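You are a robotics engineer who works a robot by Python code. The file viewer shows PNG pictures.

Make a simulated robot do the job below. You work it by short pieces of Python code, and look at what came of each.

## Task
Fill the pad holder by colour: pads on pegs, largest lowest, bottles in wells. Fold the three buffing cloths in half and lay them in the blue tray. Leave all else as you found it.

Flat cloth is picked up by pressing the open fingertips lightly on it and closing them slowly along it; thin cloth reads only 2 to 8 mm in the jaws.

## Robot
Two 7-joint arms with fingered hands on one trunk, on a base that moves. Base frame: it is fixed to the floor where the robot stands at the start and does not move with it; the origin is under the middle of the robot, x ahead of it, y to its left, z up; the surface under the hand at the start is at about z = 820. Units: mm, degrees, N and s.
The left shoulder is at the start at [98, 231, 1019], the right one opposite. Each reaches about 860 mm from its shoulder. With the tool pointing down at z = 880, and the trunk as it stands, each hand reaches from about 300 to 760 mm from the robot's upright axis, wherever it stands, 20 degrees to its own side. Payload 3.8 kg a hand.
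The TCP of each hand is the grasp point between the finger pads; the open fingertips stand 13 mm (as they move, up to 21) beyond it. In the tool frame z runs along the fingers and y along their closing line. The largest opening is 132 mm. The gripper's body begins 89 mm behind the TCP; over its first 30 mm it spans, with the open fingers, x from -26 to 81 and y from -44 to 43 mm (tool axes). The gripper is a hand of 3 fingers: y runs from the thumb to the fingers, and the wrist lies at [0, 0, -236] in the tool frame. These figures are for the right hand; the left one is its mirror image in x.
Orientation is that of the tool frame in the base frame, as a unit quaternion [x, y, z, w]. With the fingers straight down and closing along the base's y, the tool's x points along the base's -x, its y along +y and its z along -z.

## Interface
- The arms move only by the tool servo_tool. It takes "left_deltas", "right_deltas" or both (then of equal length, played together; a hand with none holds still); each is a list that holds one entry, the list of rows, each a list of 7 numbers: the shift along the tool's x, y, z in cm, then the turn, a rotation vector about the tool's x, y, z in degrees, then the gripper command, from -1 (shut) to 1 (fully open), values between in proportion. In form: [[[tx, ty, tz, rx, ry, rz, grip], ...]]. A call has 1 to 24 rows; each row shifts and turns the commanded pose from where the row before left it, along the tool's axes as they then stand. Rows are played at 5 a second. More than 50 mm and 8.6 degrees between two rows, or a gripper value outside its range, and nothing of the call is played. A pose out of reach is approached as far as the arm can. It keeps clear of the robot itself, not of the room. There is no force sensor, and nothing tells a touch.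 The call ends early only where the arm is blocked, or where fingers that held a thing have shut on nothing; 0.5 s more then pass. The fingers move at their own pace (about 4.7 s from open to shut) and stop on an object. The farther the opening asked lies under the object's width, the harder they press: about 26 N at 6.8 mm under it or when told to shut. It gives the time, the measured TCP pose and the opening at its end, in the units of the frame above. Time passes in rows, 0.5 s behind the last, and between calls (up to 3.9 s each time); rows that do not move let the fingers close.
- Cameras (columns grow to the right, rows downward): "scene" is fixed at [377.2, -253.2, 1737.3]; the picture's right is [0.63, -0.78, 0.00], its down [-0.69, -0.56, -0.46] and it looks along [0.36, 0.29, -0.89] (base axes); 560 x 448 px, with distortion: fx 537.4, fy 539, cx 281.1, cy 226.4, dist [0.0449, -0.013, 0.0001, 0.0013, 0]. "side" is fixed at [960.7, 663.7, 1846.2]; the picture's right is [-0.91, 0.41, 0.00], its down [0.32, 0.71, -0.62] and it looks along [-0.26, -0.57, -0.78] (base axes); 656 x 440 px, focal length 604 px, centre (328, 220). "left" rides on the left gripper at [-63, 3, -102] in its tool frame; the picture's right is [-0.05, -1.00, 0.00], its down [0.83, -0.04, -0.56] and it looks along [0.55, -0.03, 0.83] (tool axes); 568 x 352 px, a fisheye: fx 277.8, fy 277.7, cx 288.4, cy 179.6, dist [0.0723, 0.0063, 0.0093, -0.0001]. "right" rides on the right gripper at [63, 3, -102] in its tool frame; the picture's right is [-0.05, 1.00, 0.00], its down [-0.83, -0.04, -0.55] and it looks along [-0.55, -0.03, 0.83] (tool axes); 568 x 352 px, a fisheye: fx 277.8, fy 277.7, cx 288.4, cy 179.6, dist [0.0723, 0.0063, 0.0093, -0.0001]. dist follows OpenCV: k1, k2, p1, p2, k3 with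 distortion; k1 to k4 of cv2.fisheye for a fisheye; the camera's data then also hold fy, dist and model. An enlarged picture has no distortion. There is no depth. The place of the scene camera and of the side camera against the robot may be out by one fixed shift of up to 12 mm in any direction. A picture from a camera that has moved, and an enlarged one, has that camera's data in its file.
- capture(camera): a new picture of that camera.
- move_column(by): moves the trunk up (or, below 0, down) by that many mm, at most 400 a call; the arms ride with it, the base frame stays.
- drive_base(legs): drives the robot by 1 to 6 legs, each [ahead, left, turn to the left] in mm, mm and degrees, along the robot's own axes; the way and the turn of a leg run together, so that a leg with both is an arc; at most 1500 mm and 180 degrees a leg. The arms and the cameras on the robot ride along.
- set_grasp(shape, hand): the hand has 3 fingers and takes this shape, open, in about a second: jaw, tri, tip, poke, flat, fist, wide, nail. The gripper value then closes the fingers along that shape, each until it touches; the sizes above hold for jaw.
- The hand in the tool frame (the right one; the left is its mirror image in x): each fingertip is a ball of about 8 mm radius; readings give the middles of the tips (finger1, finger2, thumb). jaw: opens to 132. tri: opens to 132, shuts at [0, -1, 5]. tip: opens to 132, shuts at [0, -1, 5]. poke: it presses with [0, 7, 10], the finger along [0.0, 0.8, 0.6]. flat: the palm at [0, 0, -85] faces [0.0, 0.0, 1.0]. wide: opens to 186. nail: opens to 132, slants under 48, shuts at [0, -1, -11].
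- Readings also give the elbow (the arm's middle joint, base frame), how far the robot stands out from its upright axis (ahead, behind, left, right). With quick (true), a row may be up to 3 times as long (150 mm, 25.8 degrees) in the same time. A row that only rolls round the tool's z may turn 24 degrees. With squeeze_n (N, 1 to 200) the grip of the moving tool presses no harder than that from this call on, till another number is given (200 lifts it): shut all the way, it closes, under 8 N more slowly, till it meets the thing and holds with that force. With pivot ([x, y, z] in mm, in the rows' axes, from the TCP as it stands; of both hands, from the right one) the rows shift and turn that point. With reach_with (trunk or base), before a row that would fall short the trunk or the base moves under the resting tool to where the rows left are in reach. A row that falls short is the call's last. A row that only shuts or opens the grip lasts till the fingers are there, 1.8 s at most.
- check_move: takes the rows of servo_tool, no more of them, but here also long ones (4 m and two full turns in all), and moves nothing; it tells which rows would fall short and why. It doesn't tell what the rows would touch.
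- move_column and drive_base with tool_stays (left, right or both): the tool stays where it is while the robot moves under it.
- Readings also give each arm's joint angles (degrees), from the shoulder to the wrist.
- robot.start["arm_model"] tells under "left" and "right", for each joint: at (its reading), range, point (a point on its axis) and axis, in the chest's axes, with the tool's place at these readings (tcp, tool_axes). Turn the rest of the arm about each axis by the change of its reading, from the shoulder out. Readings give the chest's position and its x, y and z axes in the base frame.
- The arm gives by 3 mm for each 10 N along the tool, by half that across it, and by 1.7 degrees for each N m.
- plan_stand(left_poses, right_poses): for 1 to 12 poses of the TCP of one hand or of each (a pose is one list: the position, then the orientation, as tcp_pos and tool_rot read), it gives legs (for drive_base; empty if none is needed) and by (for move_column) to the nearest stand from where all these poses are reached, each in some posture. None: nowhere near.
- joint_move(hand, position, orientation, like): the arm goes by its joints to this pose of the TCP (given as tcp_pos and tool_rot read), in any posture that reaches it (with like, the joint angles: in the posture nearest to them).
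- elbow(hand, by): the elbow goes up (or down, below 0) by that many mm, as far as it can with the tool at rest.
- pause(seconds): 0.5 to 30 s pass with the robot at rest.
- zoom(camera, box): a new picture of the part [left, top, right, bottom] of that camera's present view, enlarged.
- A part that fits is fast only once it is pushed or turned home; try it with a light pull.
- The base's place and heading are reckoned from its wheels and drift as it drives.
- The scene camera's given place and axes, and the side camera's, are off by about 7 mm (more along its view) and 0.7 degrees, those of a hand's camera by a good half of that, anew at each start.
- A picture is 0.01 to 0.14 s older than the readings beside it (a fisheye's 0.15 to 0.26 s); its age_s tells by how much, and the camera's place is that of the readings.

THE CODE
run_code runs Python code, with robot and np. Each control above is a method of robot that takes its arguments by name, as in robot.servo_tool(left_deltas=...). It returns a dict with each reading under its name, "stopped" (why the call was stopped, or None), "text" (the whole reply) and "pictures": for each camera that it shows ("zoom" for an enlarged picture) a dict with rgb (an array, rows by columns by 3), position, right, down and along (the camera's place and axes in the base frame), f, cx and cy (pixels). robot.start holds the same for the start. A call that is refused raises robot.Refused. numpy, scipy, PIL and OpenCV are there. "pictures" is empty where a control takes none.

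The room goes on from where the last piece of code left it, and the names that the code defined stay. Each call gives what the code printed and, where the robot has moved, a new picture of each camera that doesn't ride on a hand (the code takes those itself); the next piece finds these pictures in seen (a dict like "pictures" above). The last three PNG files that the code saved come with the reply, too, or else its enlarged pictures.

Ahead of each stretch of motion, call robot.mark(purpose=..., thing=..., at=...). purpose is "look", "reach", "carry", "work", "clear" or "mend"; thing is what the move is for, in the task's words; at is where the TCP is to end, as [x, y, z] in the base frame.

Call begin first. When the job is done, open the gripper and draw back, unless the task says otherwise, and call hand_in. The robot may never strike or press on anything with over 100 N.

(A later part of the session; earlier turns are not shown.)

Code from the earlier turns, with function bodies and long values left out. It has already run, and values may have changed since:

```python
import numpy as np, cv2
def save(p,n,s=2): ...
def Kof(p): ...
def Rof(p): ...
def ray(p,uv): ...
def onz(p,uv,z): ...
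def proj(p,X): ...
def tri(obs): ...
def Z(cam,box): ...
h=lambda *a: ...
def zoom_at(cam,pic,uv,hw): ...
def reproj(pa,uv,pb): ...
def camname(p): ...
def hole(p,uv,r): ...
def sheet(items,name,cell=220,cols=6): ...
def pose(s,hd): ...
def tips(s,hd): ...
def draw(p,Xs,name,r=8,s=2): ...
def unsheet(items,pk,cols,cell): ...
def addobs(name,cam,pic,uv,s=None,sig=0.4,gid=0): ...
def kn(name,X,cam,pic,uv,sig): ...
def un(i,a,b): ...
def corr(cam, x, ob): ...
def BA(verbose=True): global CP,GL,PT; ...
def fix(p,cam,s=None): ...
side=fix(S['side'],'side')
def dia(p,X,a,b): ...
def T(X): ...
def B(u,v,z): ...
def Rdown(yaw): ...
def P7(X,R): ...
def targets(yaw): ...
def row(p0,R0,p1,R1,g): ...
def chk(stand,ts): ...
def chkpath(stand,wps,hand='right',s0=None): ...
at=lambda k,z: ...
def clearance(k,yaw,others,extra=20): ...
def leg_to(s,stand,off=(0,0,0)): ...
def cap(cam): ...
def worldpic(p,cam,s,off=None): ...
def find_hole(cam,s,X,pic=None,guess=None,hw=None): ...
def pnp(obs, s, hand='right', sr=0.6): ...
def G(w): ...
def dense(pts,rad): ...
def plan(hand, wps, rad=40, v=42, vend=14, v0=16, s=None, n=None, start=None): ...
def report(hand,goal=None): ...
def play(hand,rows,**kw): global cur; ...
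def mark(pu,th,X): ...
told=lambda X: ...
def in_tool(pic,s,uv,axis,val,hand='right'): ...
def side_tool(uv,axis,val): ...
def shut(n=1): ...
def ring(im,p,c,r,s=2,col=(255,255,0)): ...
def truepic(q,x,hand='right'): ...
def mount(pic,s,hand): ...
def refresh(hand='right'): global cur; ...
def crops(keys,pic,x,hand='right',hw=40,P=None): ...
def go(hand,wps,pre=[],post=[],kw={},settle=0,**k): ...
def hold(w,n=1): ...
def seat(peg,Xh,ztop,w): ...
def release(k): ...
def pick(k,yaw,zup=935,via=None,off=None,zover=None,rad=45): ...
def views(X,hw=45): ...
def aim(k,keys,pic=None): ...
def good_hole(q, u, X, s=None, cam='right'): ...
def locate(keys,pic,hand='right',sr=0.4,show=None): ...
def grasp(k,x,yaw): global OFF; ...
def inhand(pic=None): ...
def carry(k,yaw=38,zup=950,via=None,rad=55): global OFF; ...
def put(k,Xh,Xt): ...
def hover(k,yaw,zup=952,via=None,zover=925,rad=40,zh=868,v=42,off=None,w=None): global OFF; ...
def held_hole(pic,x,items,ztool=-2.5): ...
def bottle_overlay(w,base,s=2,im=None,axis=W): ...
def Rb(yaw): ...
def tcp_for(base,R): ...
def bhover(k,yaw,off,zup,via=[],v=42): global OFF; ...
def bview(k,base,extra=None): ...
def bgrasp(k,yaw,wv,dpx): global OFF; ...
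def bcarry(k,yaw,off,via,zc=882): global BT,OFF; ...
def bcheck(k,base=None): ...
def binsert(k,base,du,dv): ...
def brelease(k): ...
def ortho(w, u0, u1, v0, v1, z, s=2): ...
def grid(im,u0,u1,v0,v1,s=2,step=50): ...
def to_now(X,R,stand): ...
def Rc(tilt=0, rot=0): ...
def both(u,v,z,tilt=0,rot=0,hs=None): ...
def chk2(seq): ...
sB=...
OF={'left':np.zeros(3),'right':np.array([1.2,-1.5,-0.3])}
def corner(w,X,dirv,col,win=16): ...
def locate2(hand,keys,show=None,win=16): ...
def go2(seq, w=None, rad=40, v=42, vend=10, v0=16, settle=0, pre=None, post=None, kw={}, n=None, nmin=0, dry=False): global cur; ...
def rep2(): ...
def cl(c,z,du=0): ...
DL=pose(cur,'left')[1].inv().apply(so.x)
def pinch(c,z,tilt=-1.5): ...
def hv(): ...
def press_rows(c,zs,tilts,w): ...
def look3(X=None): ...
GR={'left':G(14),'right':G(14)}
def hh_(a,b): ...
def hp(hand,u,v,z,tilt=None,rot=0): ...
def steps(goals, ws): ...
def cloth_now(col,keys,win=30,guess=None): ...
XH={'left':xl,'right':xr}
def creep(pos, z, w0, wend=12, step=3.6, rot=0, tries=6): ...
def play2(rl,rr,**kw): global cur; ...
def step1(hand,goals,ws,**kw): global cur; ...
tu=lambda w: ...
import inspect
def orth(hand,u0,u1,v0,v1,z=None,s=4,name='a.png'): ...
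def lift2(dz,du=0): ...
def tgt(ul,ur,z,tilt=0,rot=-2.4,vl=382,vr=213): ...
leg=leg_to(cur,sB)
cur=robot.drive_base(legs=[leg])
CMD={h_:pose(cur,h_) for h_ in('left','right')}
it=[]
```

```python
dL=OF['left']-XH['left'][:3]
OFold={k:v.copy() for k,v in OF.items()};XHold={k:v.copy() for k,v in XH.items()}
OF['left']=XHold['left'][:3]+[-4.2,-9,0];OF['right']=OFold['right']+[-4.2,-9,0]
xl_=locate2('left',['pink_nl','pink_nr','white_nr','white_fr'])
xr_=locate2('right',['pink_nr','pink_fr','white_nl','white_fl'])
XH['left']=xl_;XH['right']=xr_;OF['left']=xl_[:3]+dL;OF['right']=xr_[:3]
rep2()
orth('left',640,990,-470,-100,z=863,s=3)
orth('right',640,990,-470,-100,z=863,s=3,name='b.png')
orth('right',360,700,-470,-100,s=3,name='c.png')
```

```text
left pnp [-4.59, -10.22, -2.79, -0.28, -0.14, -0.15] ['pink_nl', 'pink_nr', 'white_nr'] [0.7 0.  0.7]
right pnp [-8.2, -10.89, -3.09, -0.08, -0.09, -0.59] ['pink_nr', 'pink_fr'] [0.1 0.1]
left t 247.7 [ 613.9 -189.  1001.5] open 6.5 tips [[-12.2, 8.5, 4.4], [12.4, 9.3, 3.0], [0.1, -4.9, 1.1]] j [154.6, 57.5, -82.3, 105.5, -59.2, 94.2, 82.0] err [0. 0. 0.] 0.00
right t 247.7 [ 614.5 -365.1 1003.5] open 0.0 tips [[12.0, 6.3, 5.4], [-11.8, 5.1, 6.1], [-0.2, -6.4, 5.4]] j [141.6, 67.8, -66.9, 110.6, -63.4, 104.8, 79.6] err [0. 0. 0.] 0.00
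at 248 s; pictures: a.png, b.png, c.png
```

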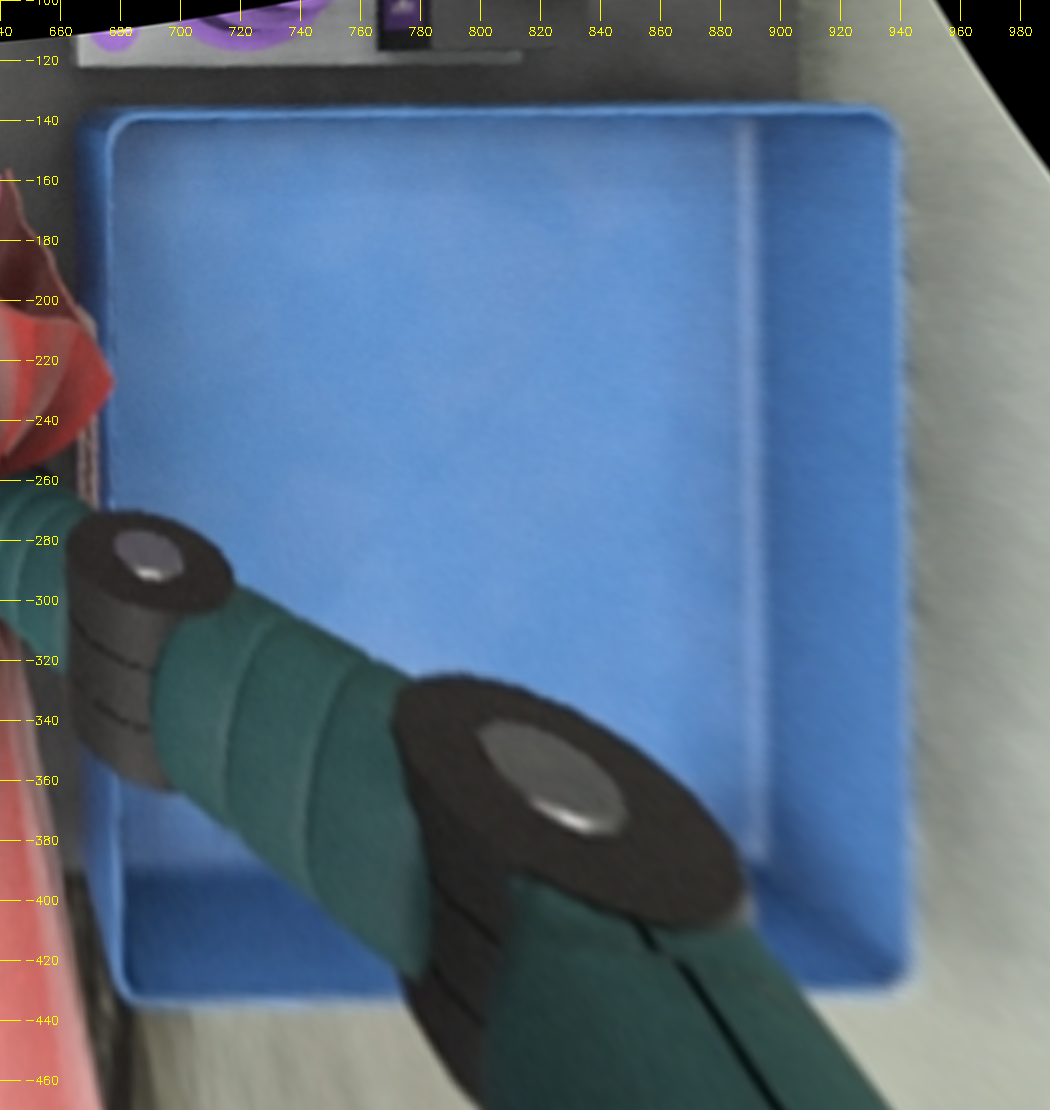

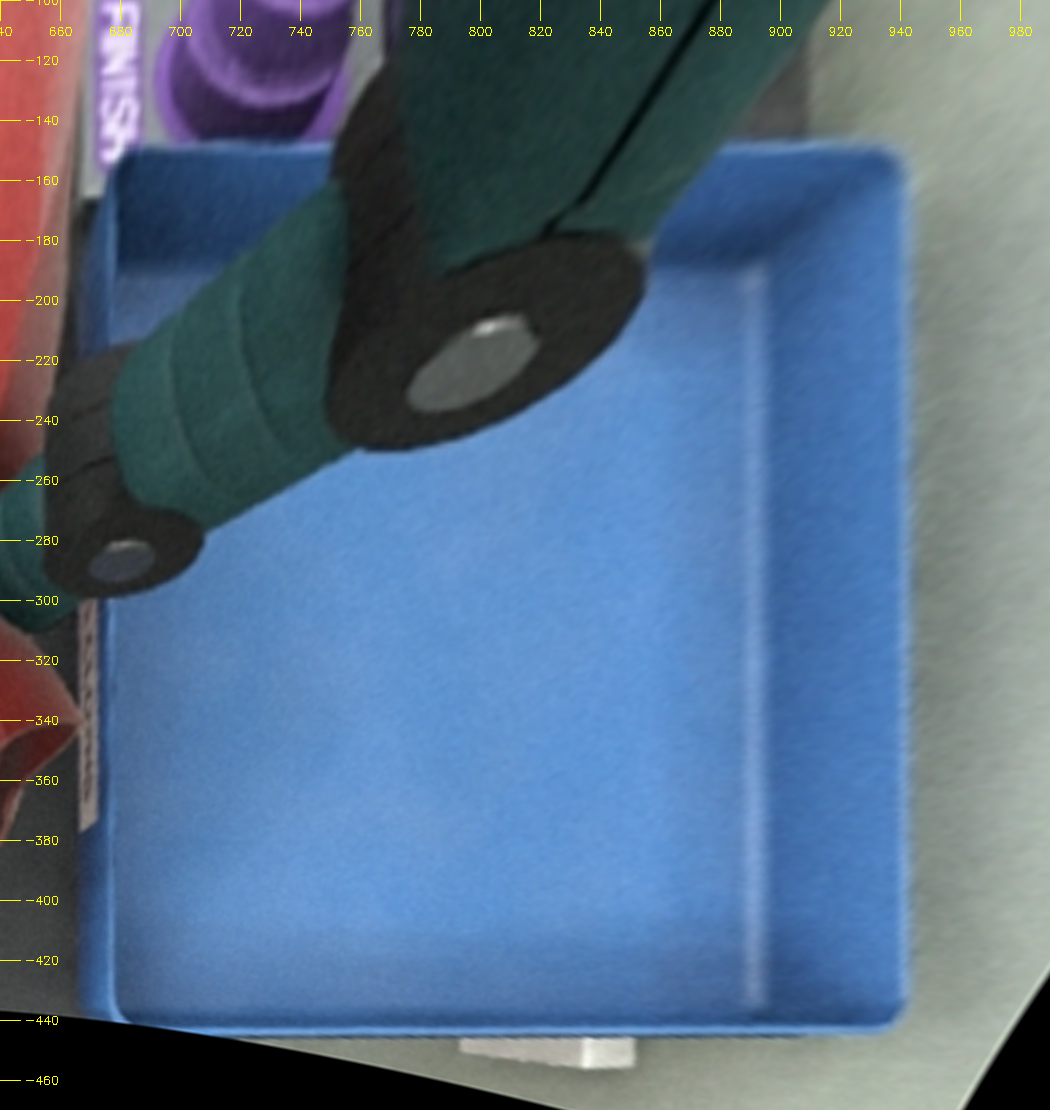

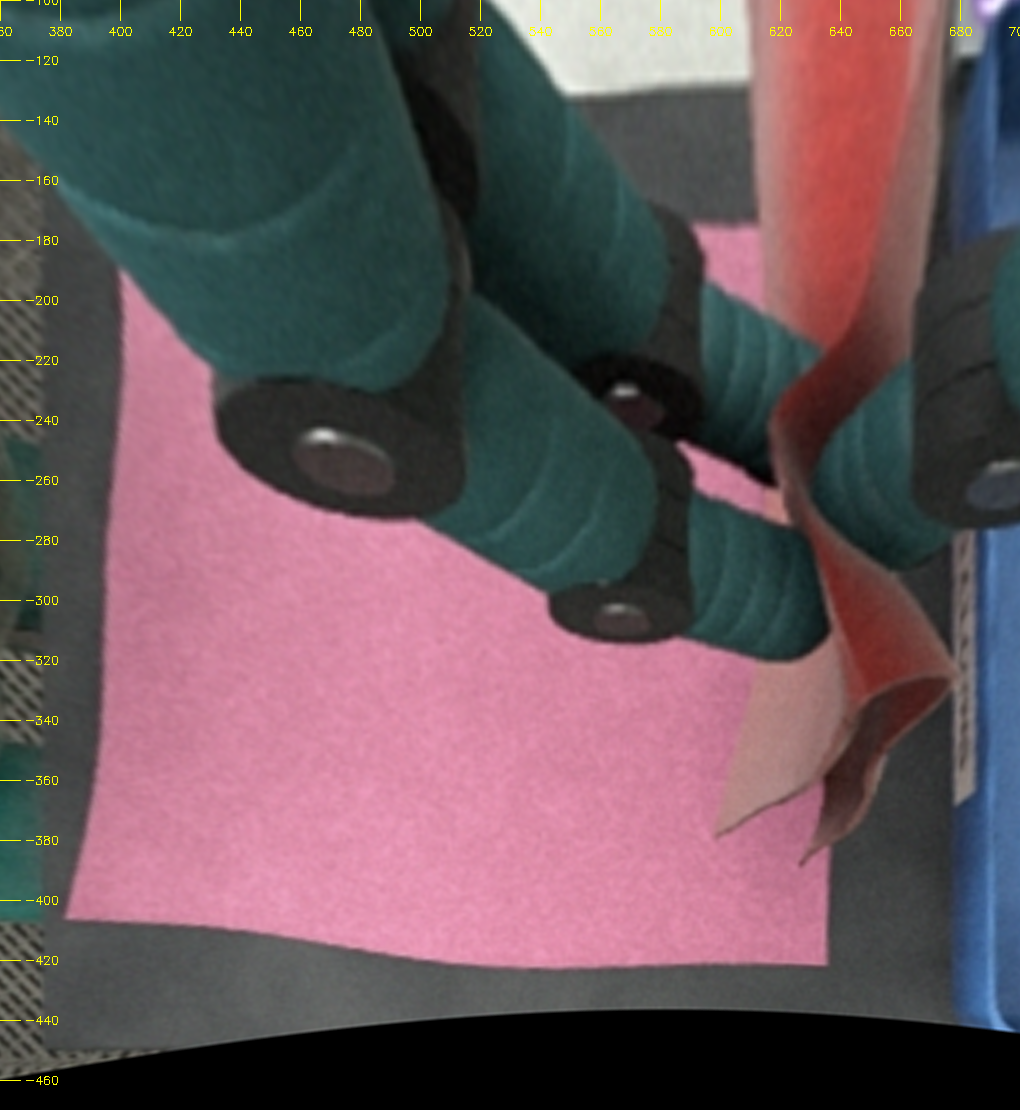

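```python
d=np.array([-5.5,-8.5,0])
for h_ in OF: OF[h_]=OFold[h_]+d
rep2()
# knuckle places in the tool frame from the left camera
pl=fix(cap('left'),'left',cur);p,R=pose(cur,'left')
for nm,uv,x in (('finger big',(156,183),-23),('finger small',(227,139),-21),('thumb big',(426,220),-12),('thumb small',(342,176),-10)):
    o=R.inv().apply(pl['position']-p);dd=R.inv().apply(ray(pl,np.array(uv,float))[0]);print(nm,o+dd*(x-o[0])/dd[0])
def lay(ue,vm=-295,zf=821):
    # ue: where the pinch ends
    return [both(ue+100,vm,zf+172,14),both(ue+108,vm,zf+122,16),both(ue+62,vm,zf+72,22),both(ue+15,vm,zf+34,27),both(ue,vm,zf+30,27)]
seq=[both(700,-292,1005,8)]+lay(803)
rows=go2(seq,v=26,v0=10,vend=7,rad=35,dry=True)
```

```text
left t 247.7 [ 613.9 -191.6 1005. ] open 6.5 tips [[-12.2, 8.5, 4.4], [12.4, 9.3, 3.0], [0.1, -4.9, 1.1]] j [154.6, 57.5, -82.3, 105.5, -59.2, 94.2, 82.0] err [0. 0. 0.] 0.00
right t 247.7 [ 614.3 -361.  1005.3] open 0.0 tips [[12.0, 6.3, 5.4], [-11.8, 5.1, 6.1], [-0.2, -6.4, 5.4]] j [141.6, 67.8, -66.9, 110.6, -63.4, 104.8, 79.6] err [0. 0. 0.] 0.00
finger big [-23.   38.5 -42.5]
finger small [-21.   24.4  -9. ]
thumb big [-12.  -43.3 -41.3]
thumb small [-10.  -19.9 -14.2]
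21 rows ok
at 248 s; pictures: scene, side
```

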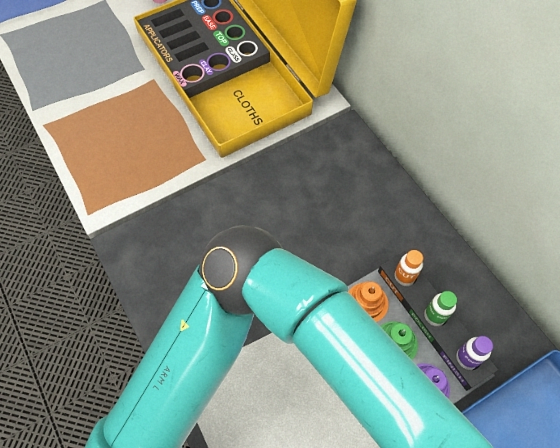

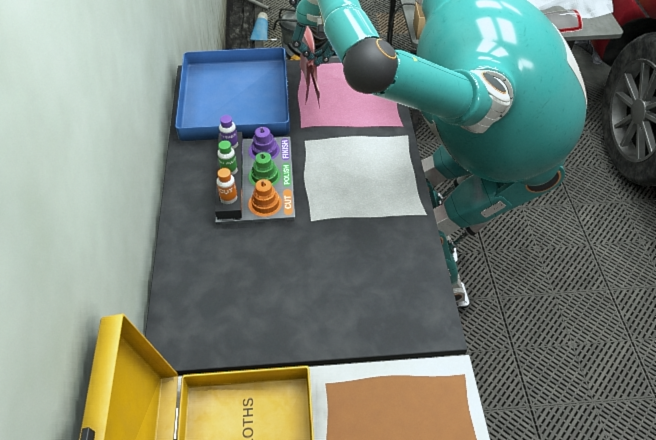

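```python
mark('carry','red buffing cloth',B(803,-295,851))
go2([both(700,-292,1005,8),both(903,-295,993,14),both(908,-295,958,16)],v=30,v0=10,vend=7,rad=35,settle=1)
save(cap('left'),'a.png');save(cap('right'),'b.png')
z=zoom_at('side',cap('side'),proj(side,B(850,-290,880)),70);save(z,'c.png',2)
```

```text
left t 250.9 [ 908.2 -209.8  958.7] open 6.5 tips [[-12.2, 8.5, 4.4], [12.4, 9.3, 3.0], [0.1, -4.9, 1.1]] j [142.5, 23.4, -90.9, 25.2, -77.8, 88.6, 32.0] err [0.2 0.5 0.7] 0.26
right t 250.9 [ 907.9 -380.   958.3] open 0.0 tips [[12.0, 6.3, 5.4], [-11.8, 5.1, 6.1], [-0.2, -6.4, 5.4]] j [135.1, 43.4, -76.0, 46.0, -90.8, 92.1, 32.7] err [-0.1 -0.3  0.3] 0.15
at 251 s; pictures: scene, side, a.png, b.png, c.png
```

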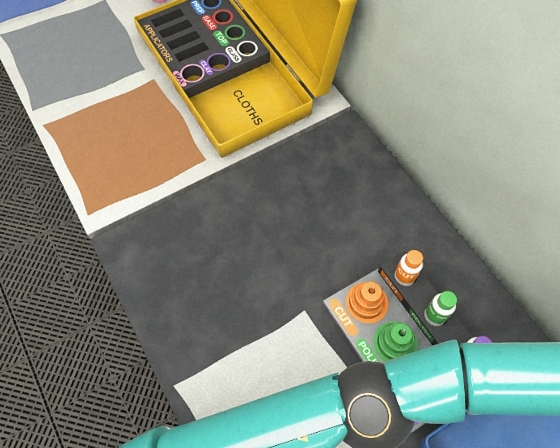

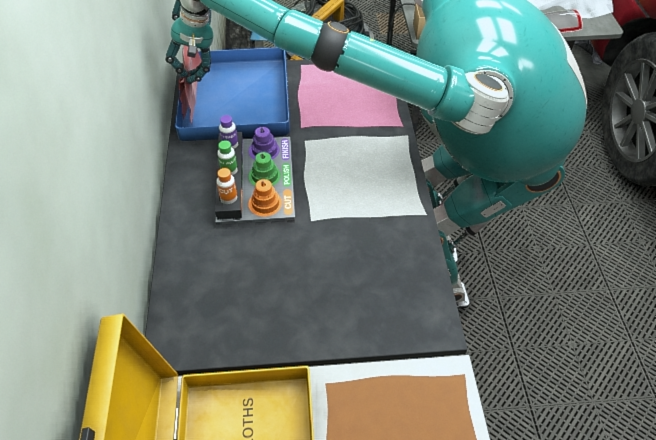

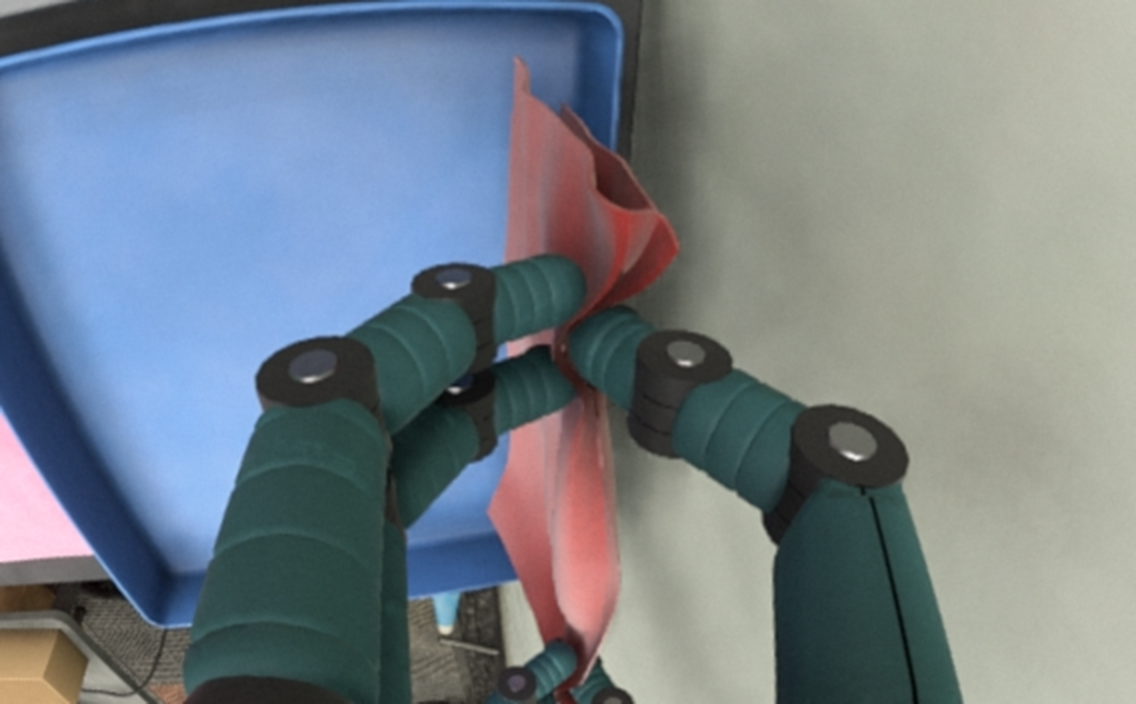

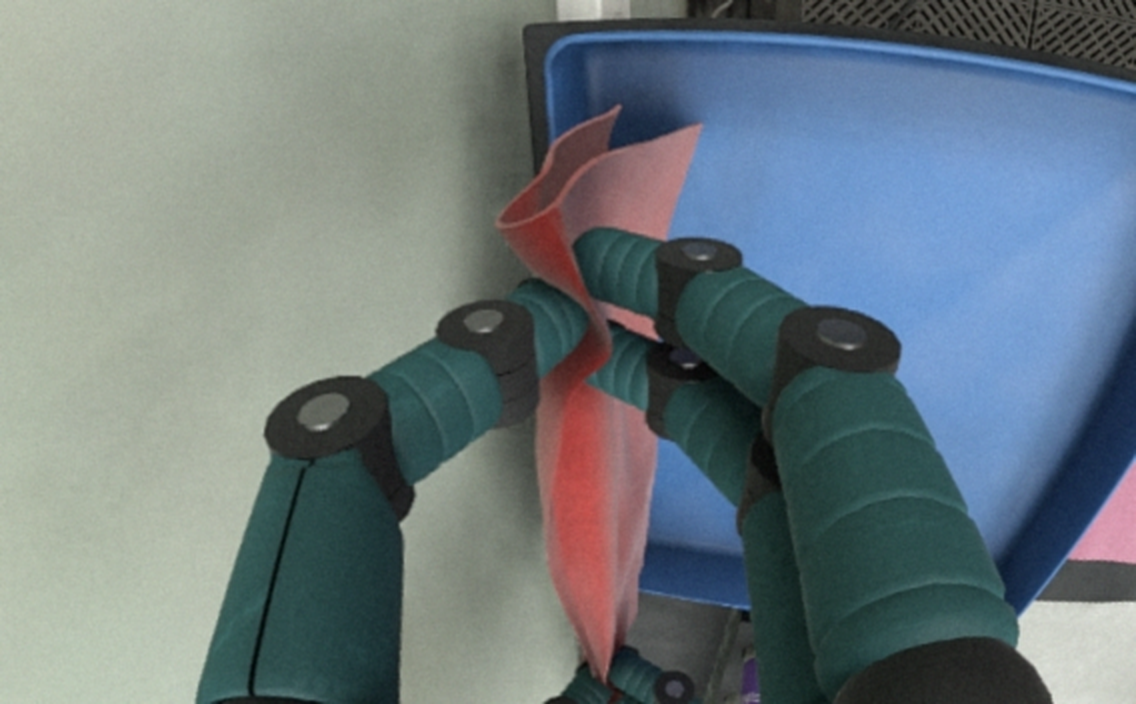

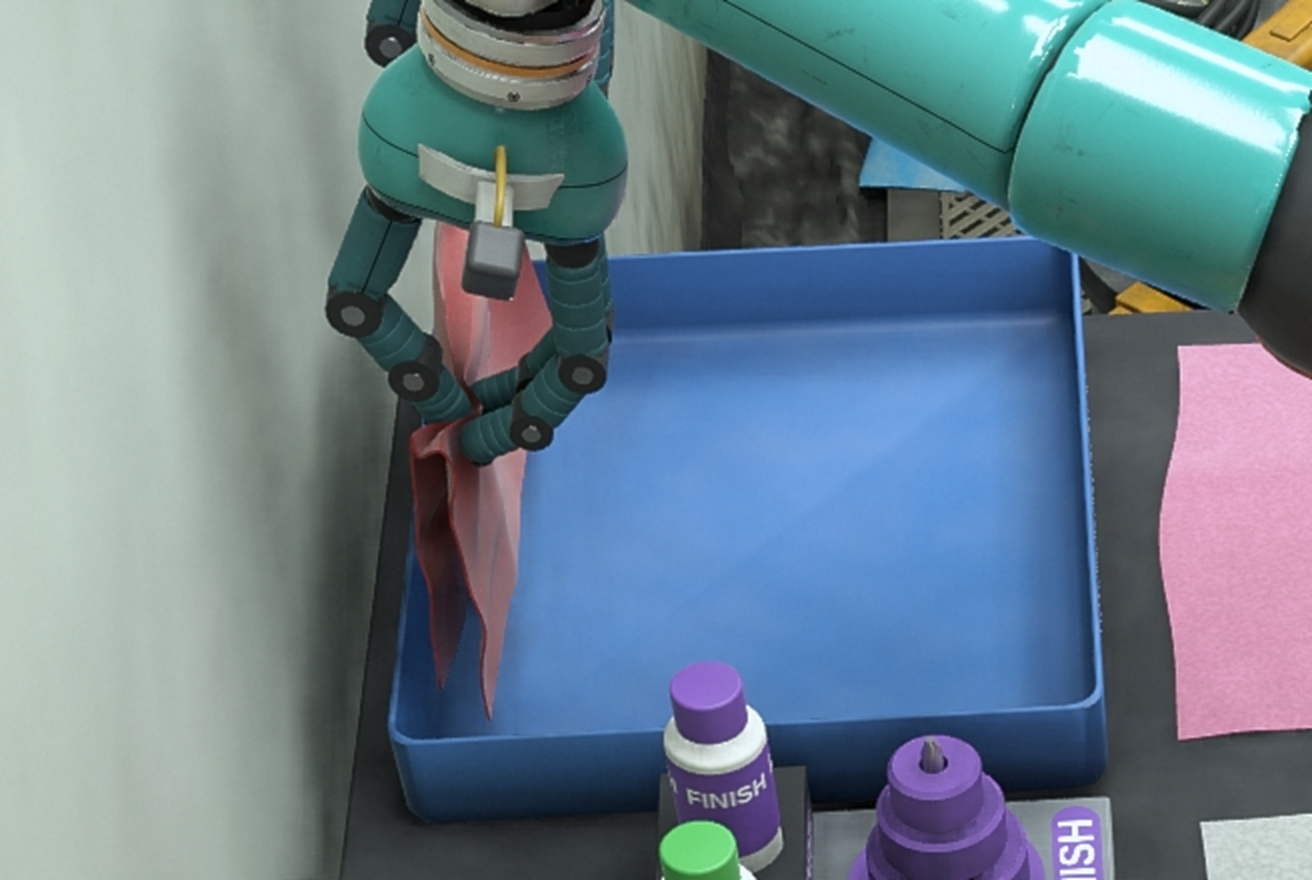

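```python
mark('work','red buffing cloth',B(800,-295,851))
go2([both(905,-295,938,17),both(862,-295,895,22),both(816,-295,855,27),both(800,-295,851,27)],v=16,v0=8,vend=6,rad=25,settle=1)
def look4(X=B(830,-290,840)):
    save(cap('left'),'a.png');save(cap('right'),'b.png')
    z=zoom_at('side',cap('side'),proj(side,X),62);save(z,'c.png',2)
look4()
```

```text
left t 254.2 [ 800.9 -209.3  851.2] open 6.5 tips [[-12.2, 8.5, 4.4], [12.4, 9.3, 3.0], [0.1, -4.9, 1.1]] j [140.6, 48.0, -98.1, 96.3, -96.7, 69.9, 80.9] err [0.9 1.  0.2] 0.16
right t 254.2 [ 800.4 -379.7  851.5] open 0.0 tips [[12.0, 6.3, 5.4], [-11.8, 5.1, 6.1], [-0.2, -6.4, 5.4]] j [123.5, 65.9, -78.9, 105.5, -104.8, 78.4, 70.6] err [0.4 0.  0.5] 0.23
at 254 s; pictures: scene, side, a.png, b.png, c.png
```

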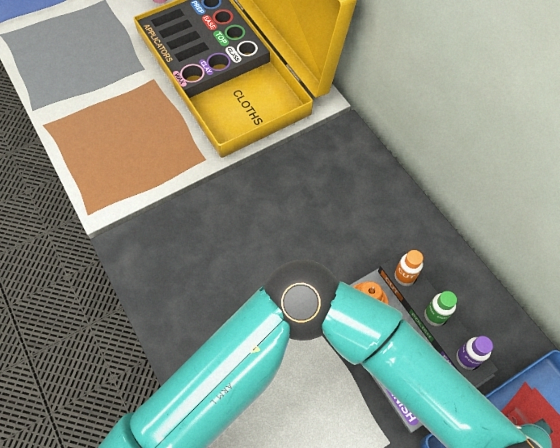

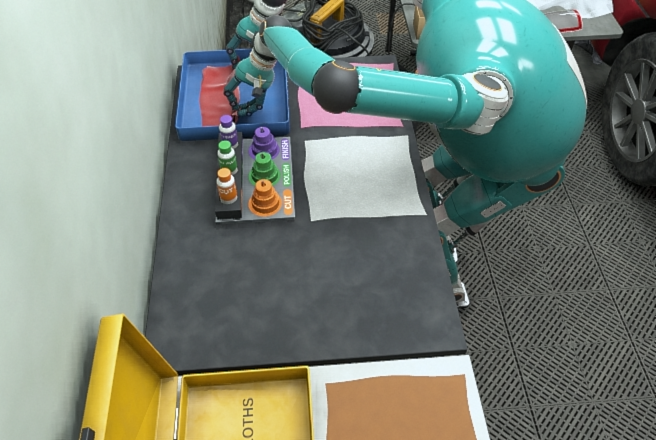

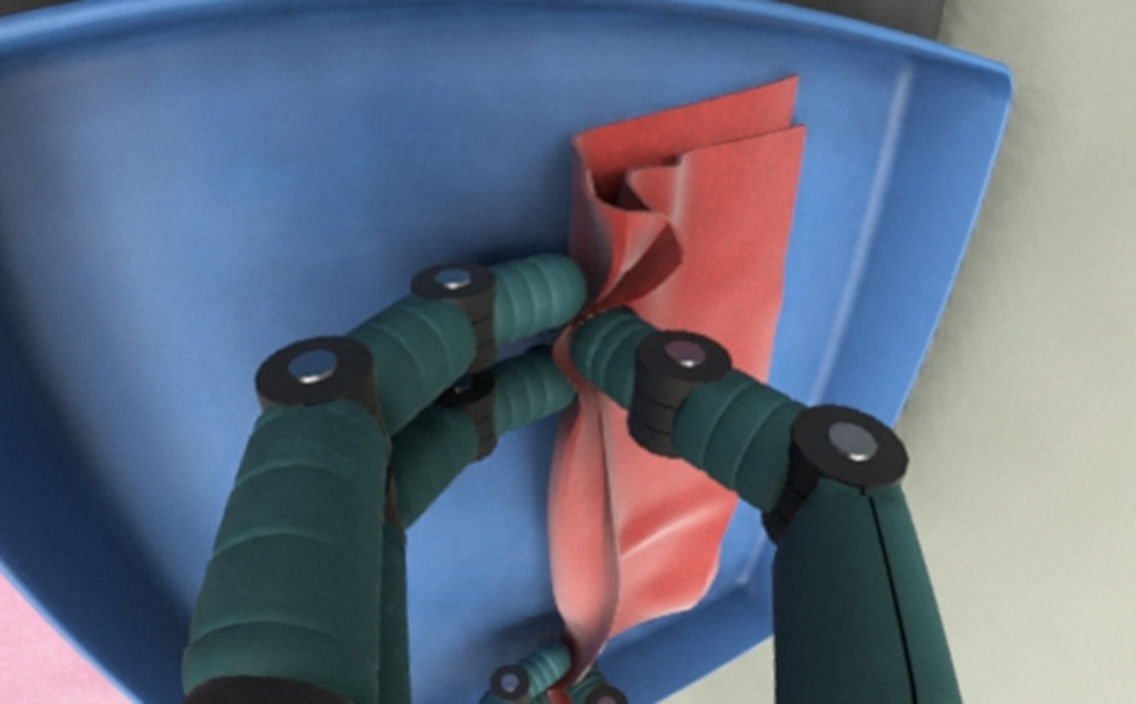

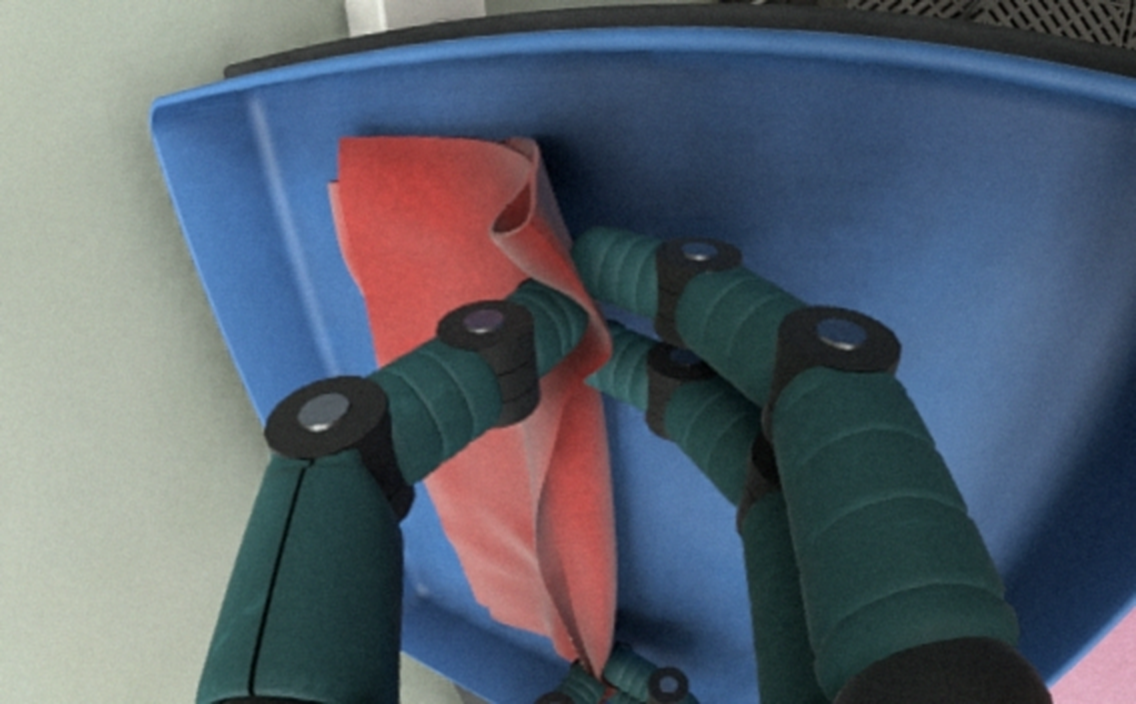

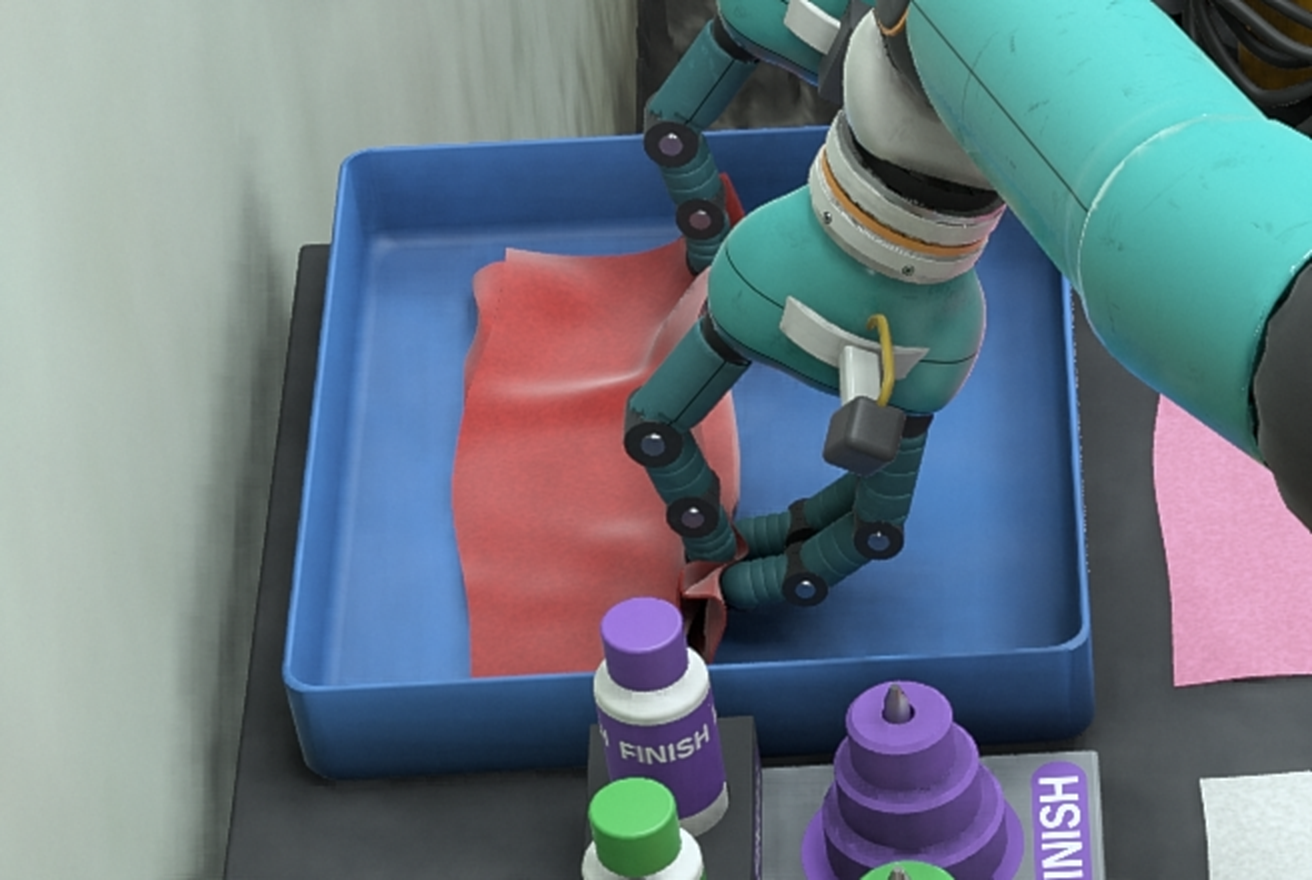

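```python
mark('clear','red buffing cloth',B(725,-295,935))
def release(ue,vm=-295,z=851,tilt=27,w=26,sweep=35):
    seq=[(ue-3,z-0.5,w),(ue-7,z-1,w),(ue-12,z-1.5,w),(ue-18,z-2,w),(ue-25,z-2,w),(ue-sweep+3,z-2,w),(ue-sweep,z+1,w)]
    goals={h_:[] for h_ in('left','right')};ws={h_:[] for h_ in goals}
    for u,z_,w_ in seq:
        b=both(u,vm,z_,tilt)
        for h_ in goals: goals[h_].append((b[h_][0]-OF[h_],b[h_][1]));ws[h_].append(w_)
    rows={}
    for h_ in goals:
        rows[h_]=[]
        for g1,w_ in zip(goals[h_],ws[h_]): rows[h_].append([float(a) for a in row(*CMD[h_],*g1,G(w_))]);CMD[h_]=g1
    return rows
rw=release(800)
for h_ in GR: GR[h_]=G(26)
r2=go2([both(762,-295,890,22),both(735,-295,950,12)],w=[26,50],v=24,v0=8,vend=10,rad=25,settle=1,dry=True)
play2(rw['left']+r2['left'],rw['right']+r2['right'])
b=both(735,-295,950,12)
for h_ in CMD: CMD[h_]=(b[h_][0]-OF[h_],b[h_][1]) if not cur['stopped'] else pose(cur,h_)
rep2();look4()
```

```text
7 rows ok
left t 257.4 [ 734.9 -210.3  950.6] open 49.3 tips [[-12.2, 32.5, 5.3], [11.9, 33.0, 5.2], [-0.6, -34.8, 4.7]] j [148.4, 49.7, -90.0, 90.4, -73.0, 86.1, 70.6] err [-0.1 -0.   0.6] 0.21
right t 257.4 [ 735.1 -379.2  950.6] open 49.7 tips [[12.0, 33.6, 6.3], [-11.7, 33.1, 5.0], [-0.5, -34.6, 4.4]] j [133.2, 65.9, -71.6, 99.4, -81.6, 96.9, 64.7] err [0.1 0.5 0.6] 0.32
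at 257 s; pictures: scene, side, a.png, b.png, c.png
```

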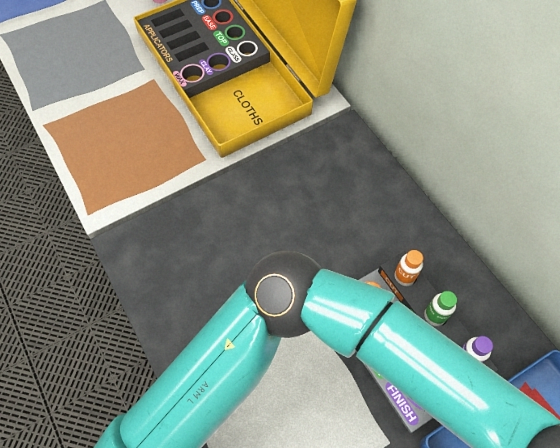

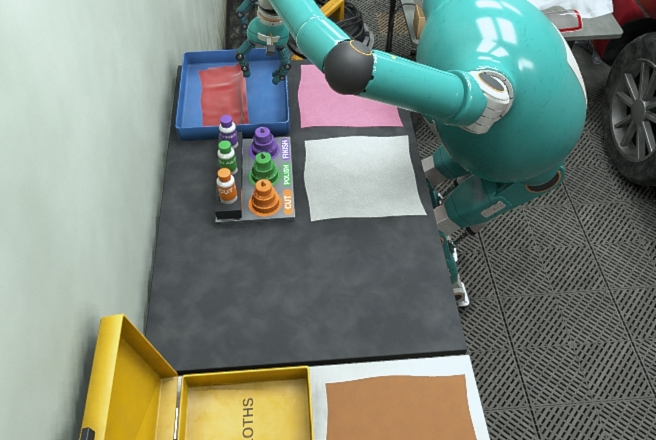

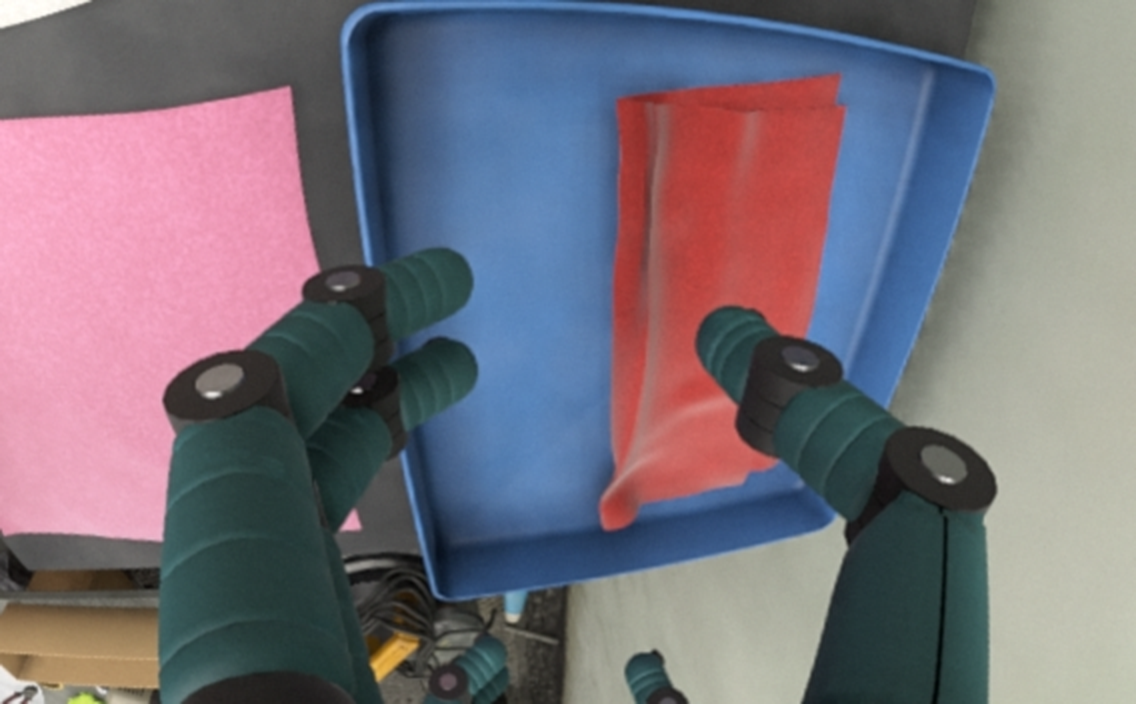

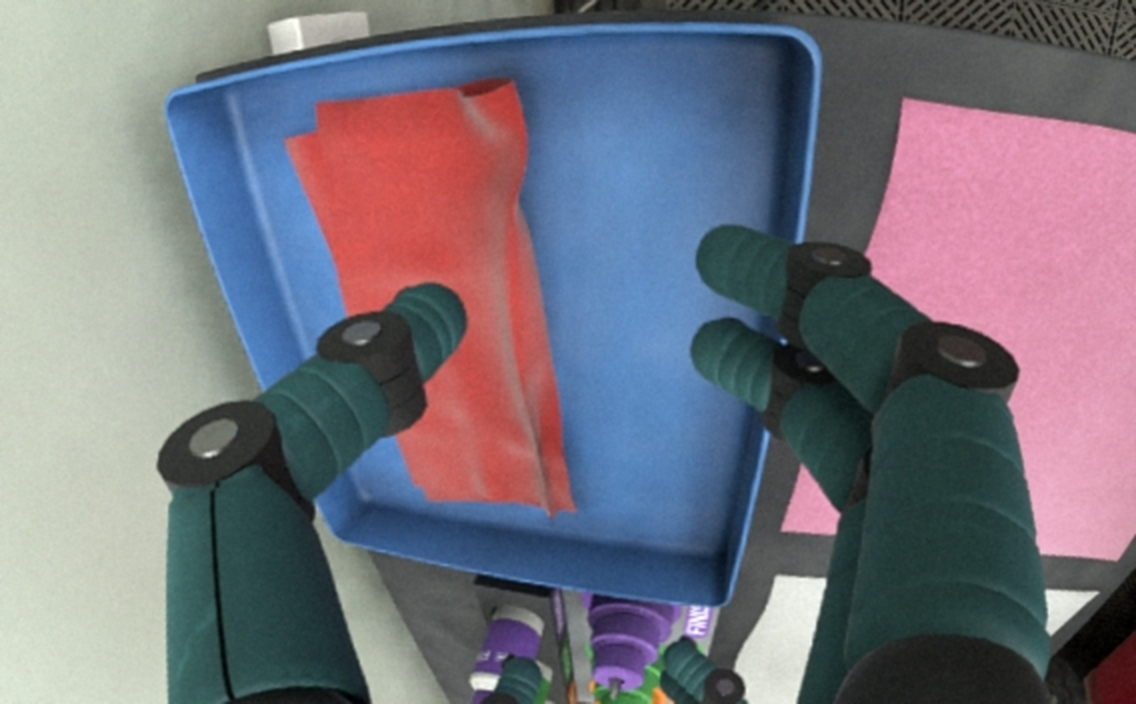

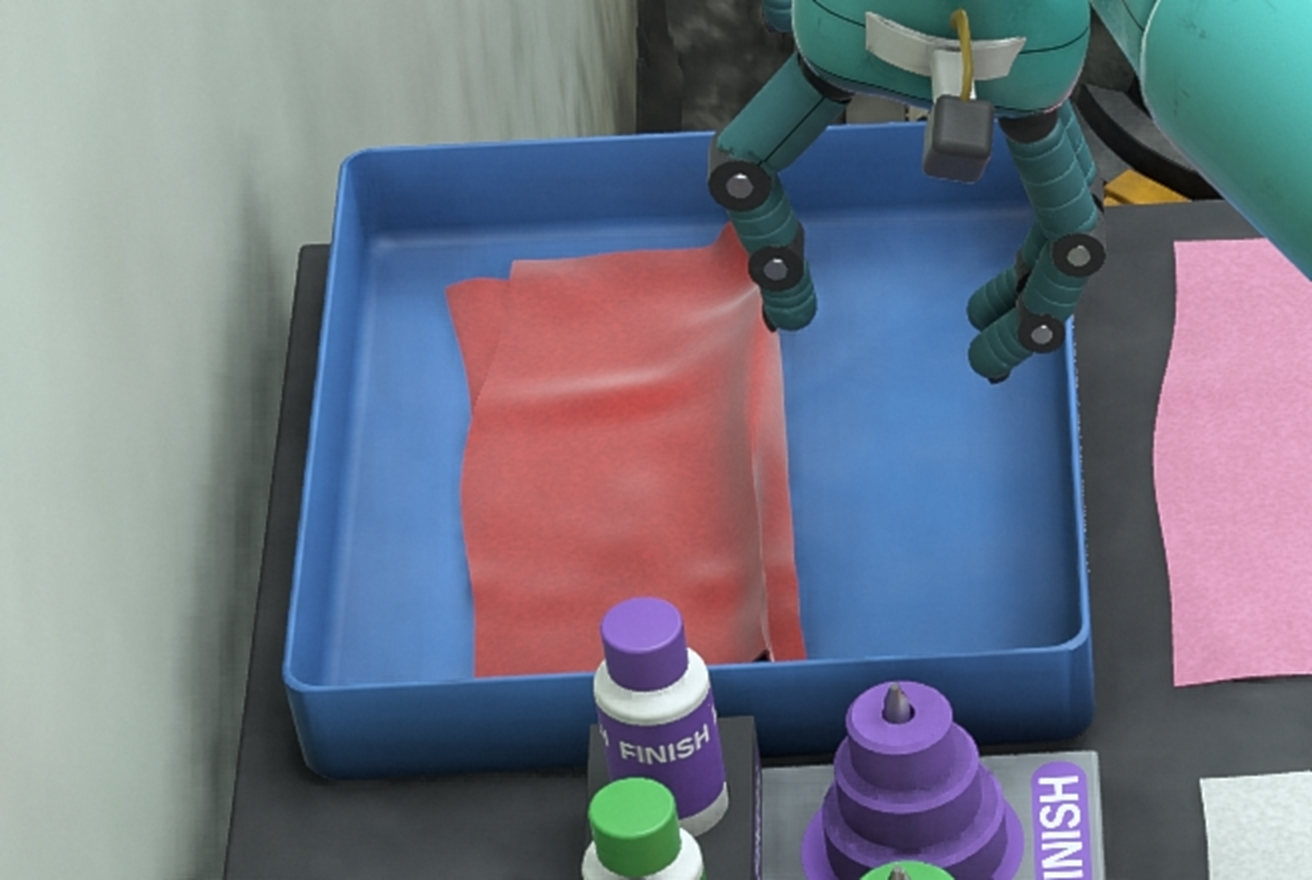

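```python
XH['left']=np.r_[OF['left']-dL,XHold['left'][3:]];XH['right']=np.r_[OF['right'],XHold['right'][3:]]
orth('left',480,960,-460,-100,z=822,s=2.5)
orth('right',480,960,-460,-100,z=822,s=2.5,name='b.png')
```

```text
at 257 s; pictures: a.png, b.png
```

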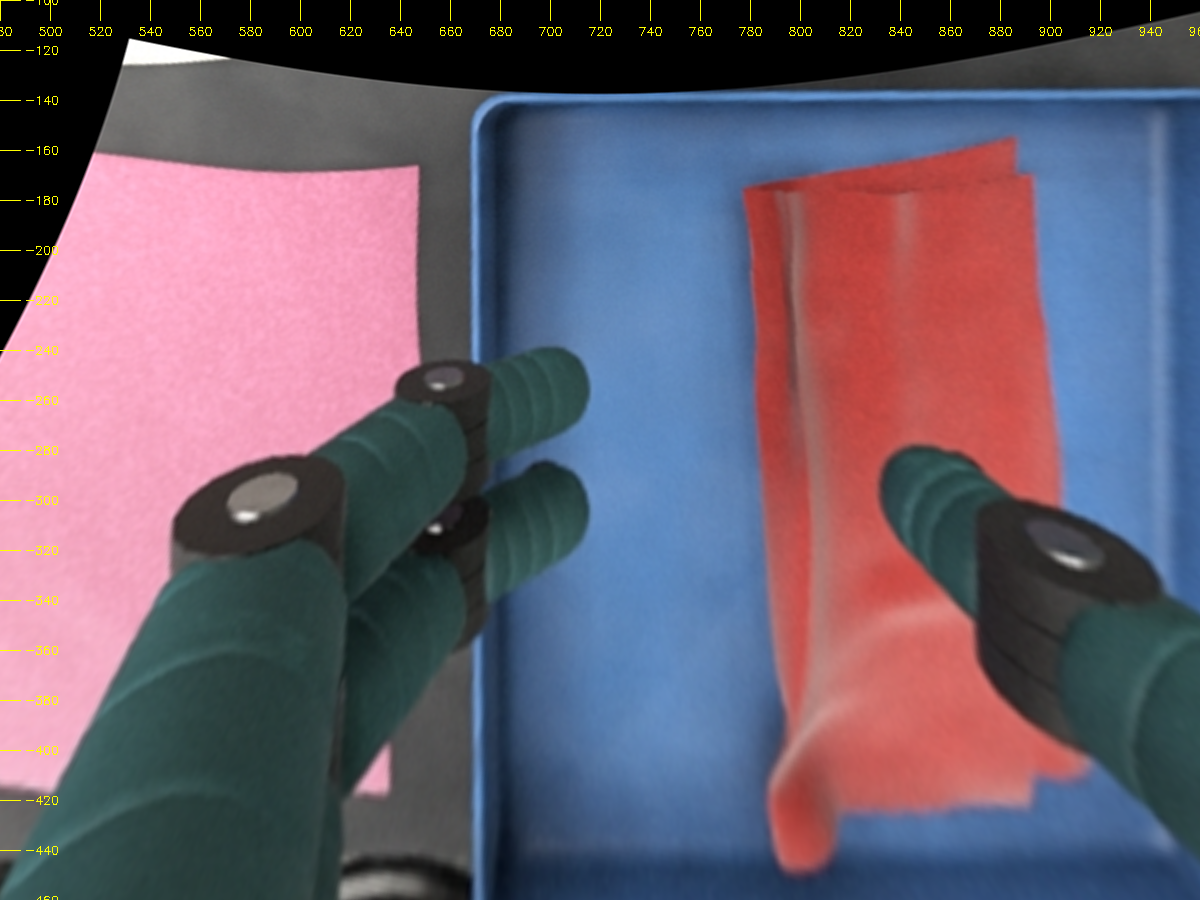

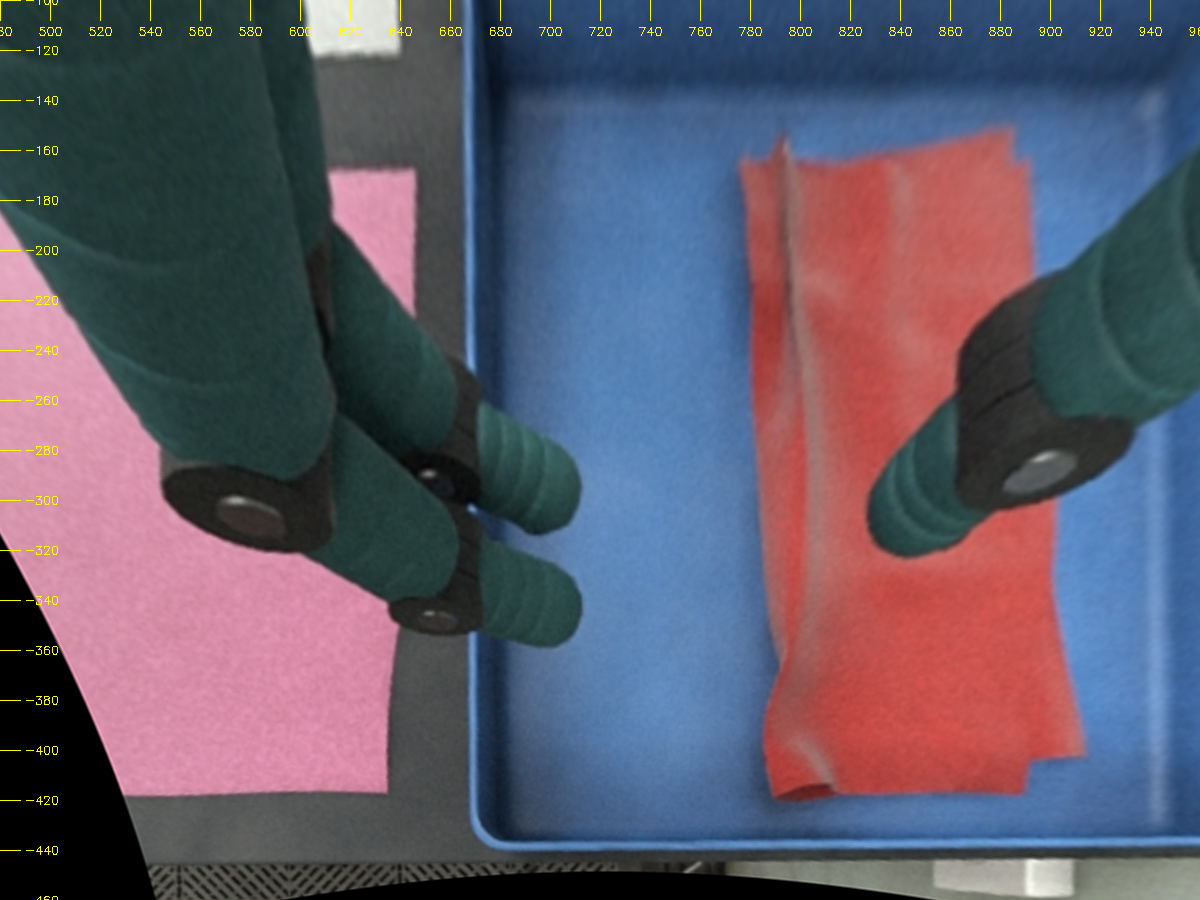

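```python
HS=85
mark('reach','pink buffing cloth',B(514,-286,832))
go2([both(600,-288,945,3,-2),both(516,-286,905,-1.5,-3),both(514,-286,862,-1.5,-3)],w=[58,58,58],v=34,v0=14,vend=8,rad=45,settle=1)
OFc={k:v.copy() for k,v in OF.items()}
orth('left',370,670,-320,-130,s=3.6)
orth('right',370,670,-445,-255,s=3.6,name='b.png')
```

```text
left t 260.0 [ 518.5 -200.4  861.9] open 56.9 tips [[-11.8, 37.8, 4.6], [12.2, 36.1, 4.9], [-0.2, -38.6, 4.1]] j [146.8, 54.8, -88.9, 129.4, -65.0, 75.4, 98.1] err [ 0.1  0.7 -0.1] 0.24
right t 260.0 [ 509.  -370.8  861.9] open 57.2 tips [[12.7, 36.5, 5.5], [-12.2, 36.5, 5.0], [0.0, -37.4, 3.6]] j [129.7, 73.6, -71.5, 140.3, -67.4, 87.4, 99.4] err [-0.5  0.1 -0.1] 0.28
at 260 s; pictures: scene, side, a.png, b.png
```

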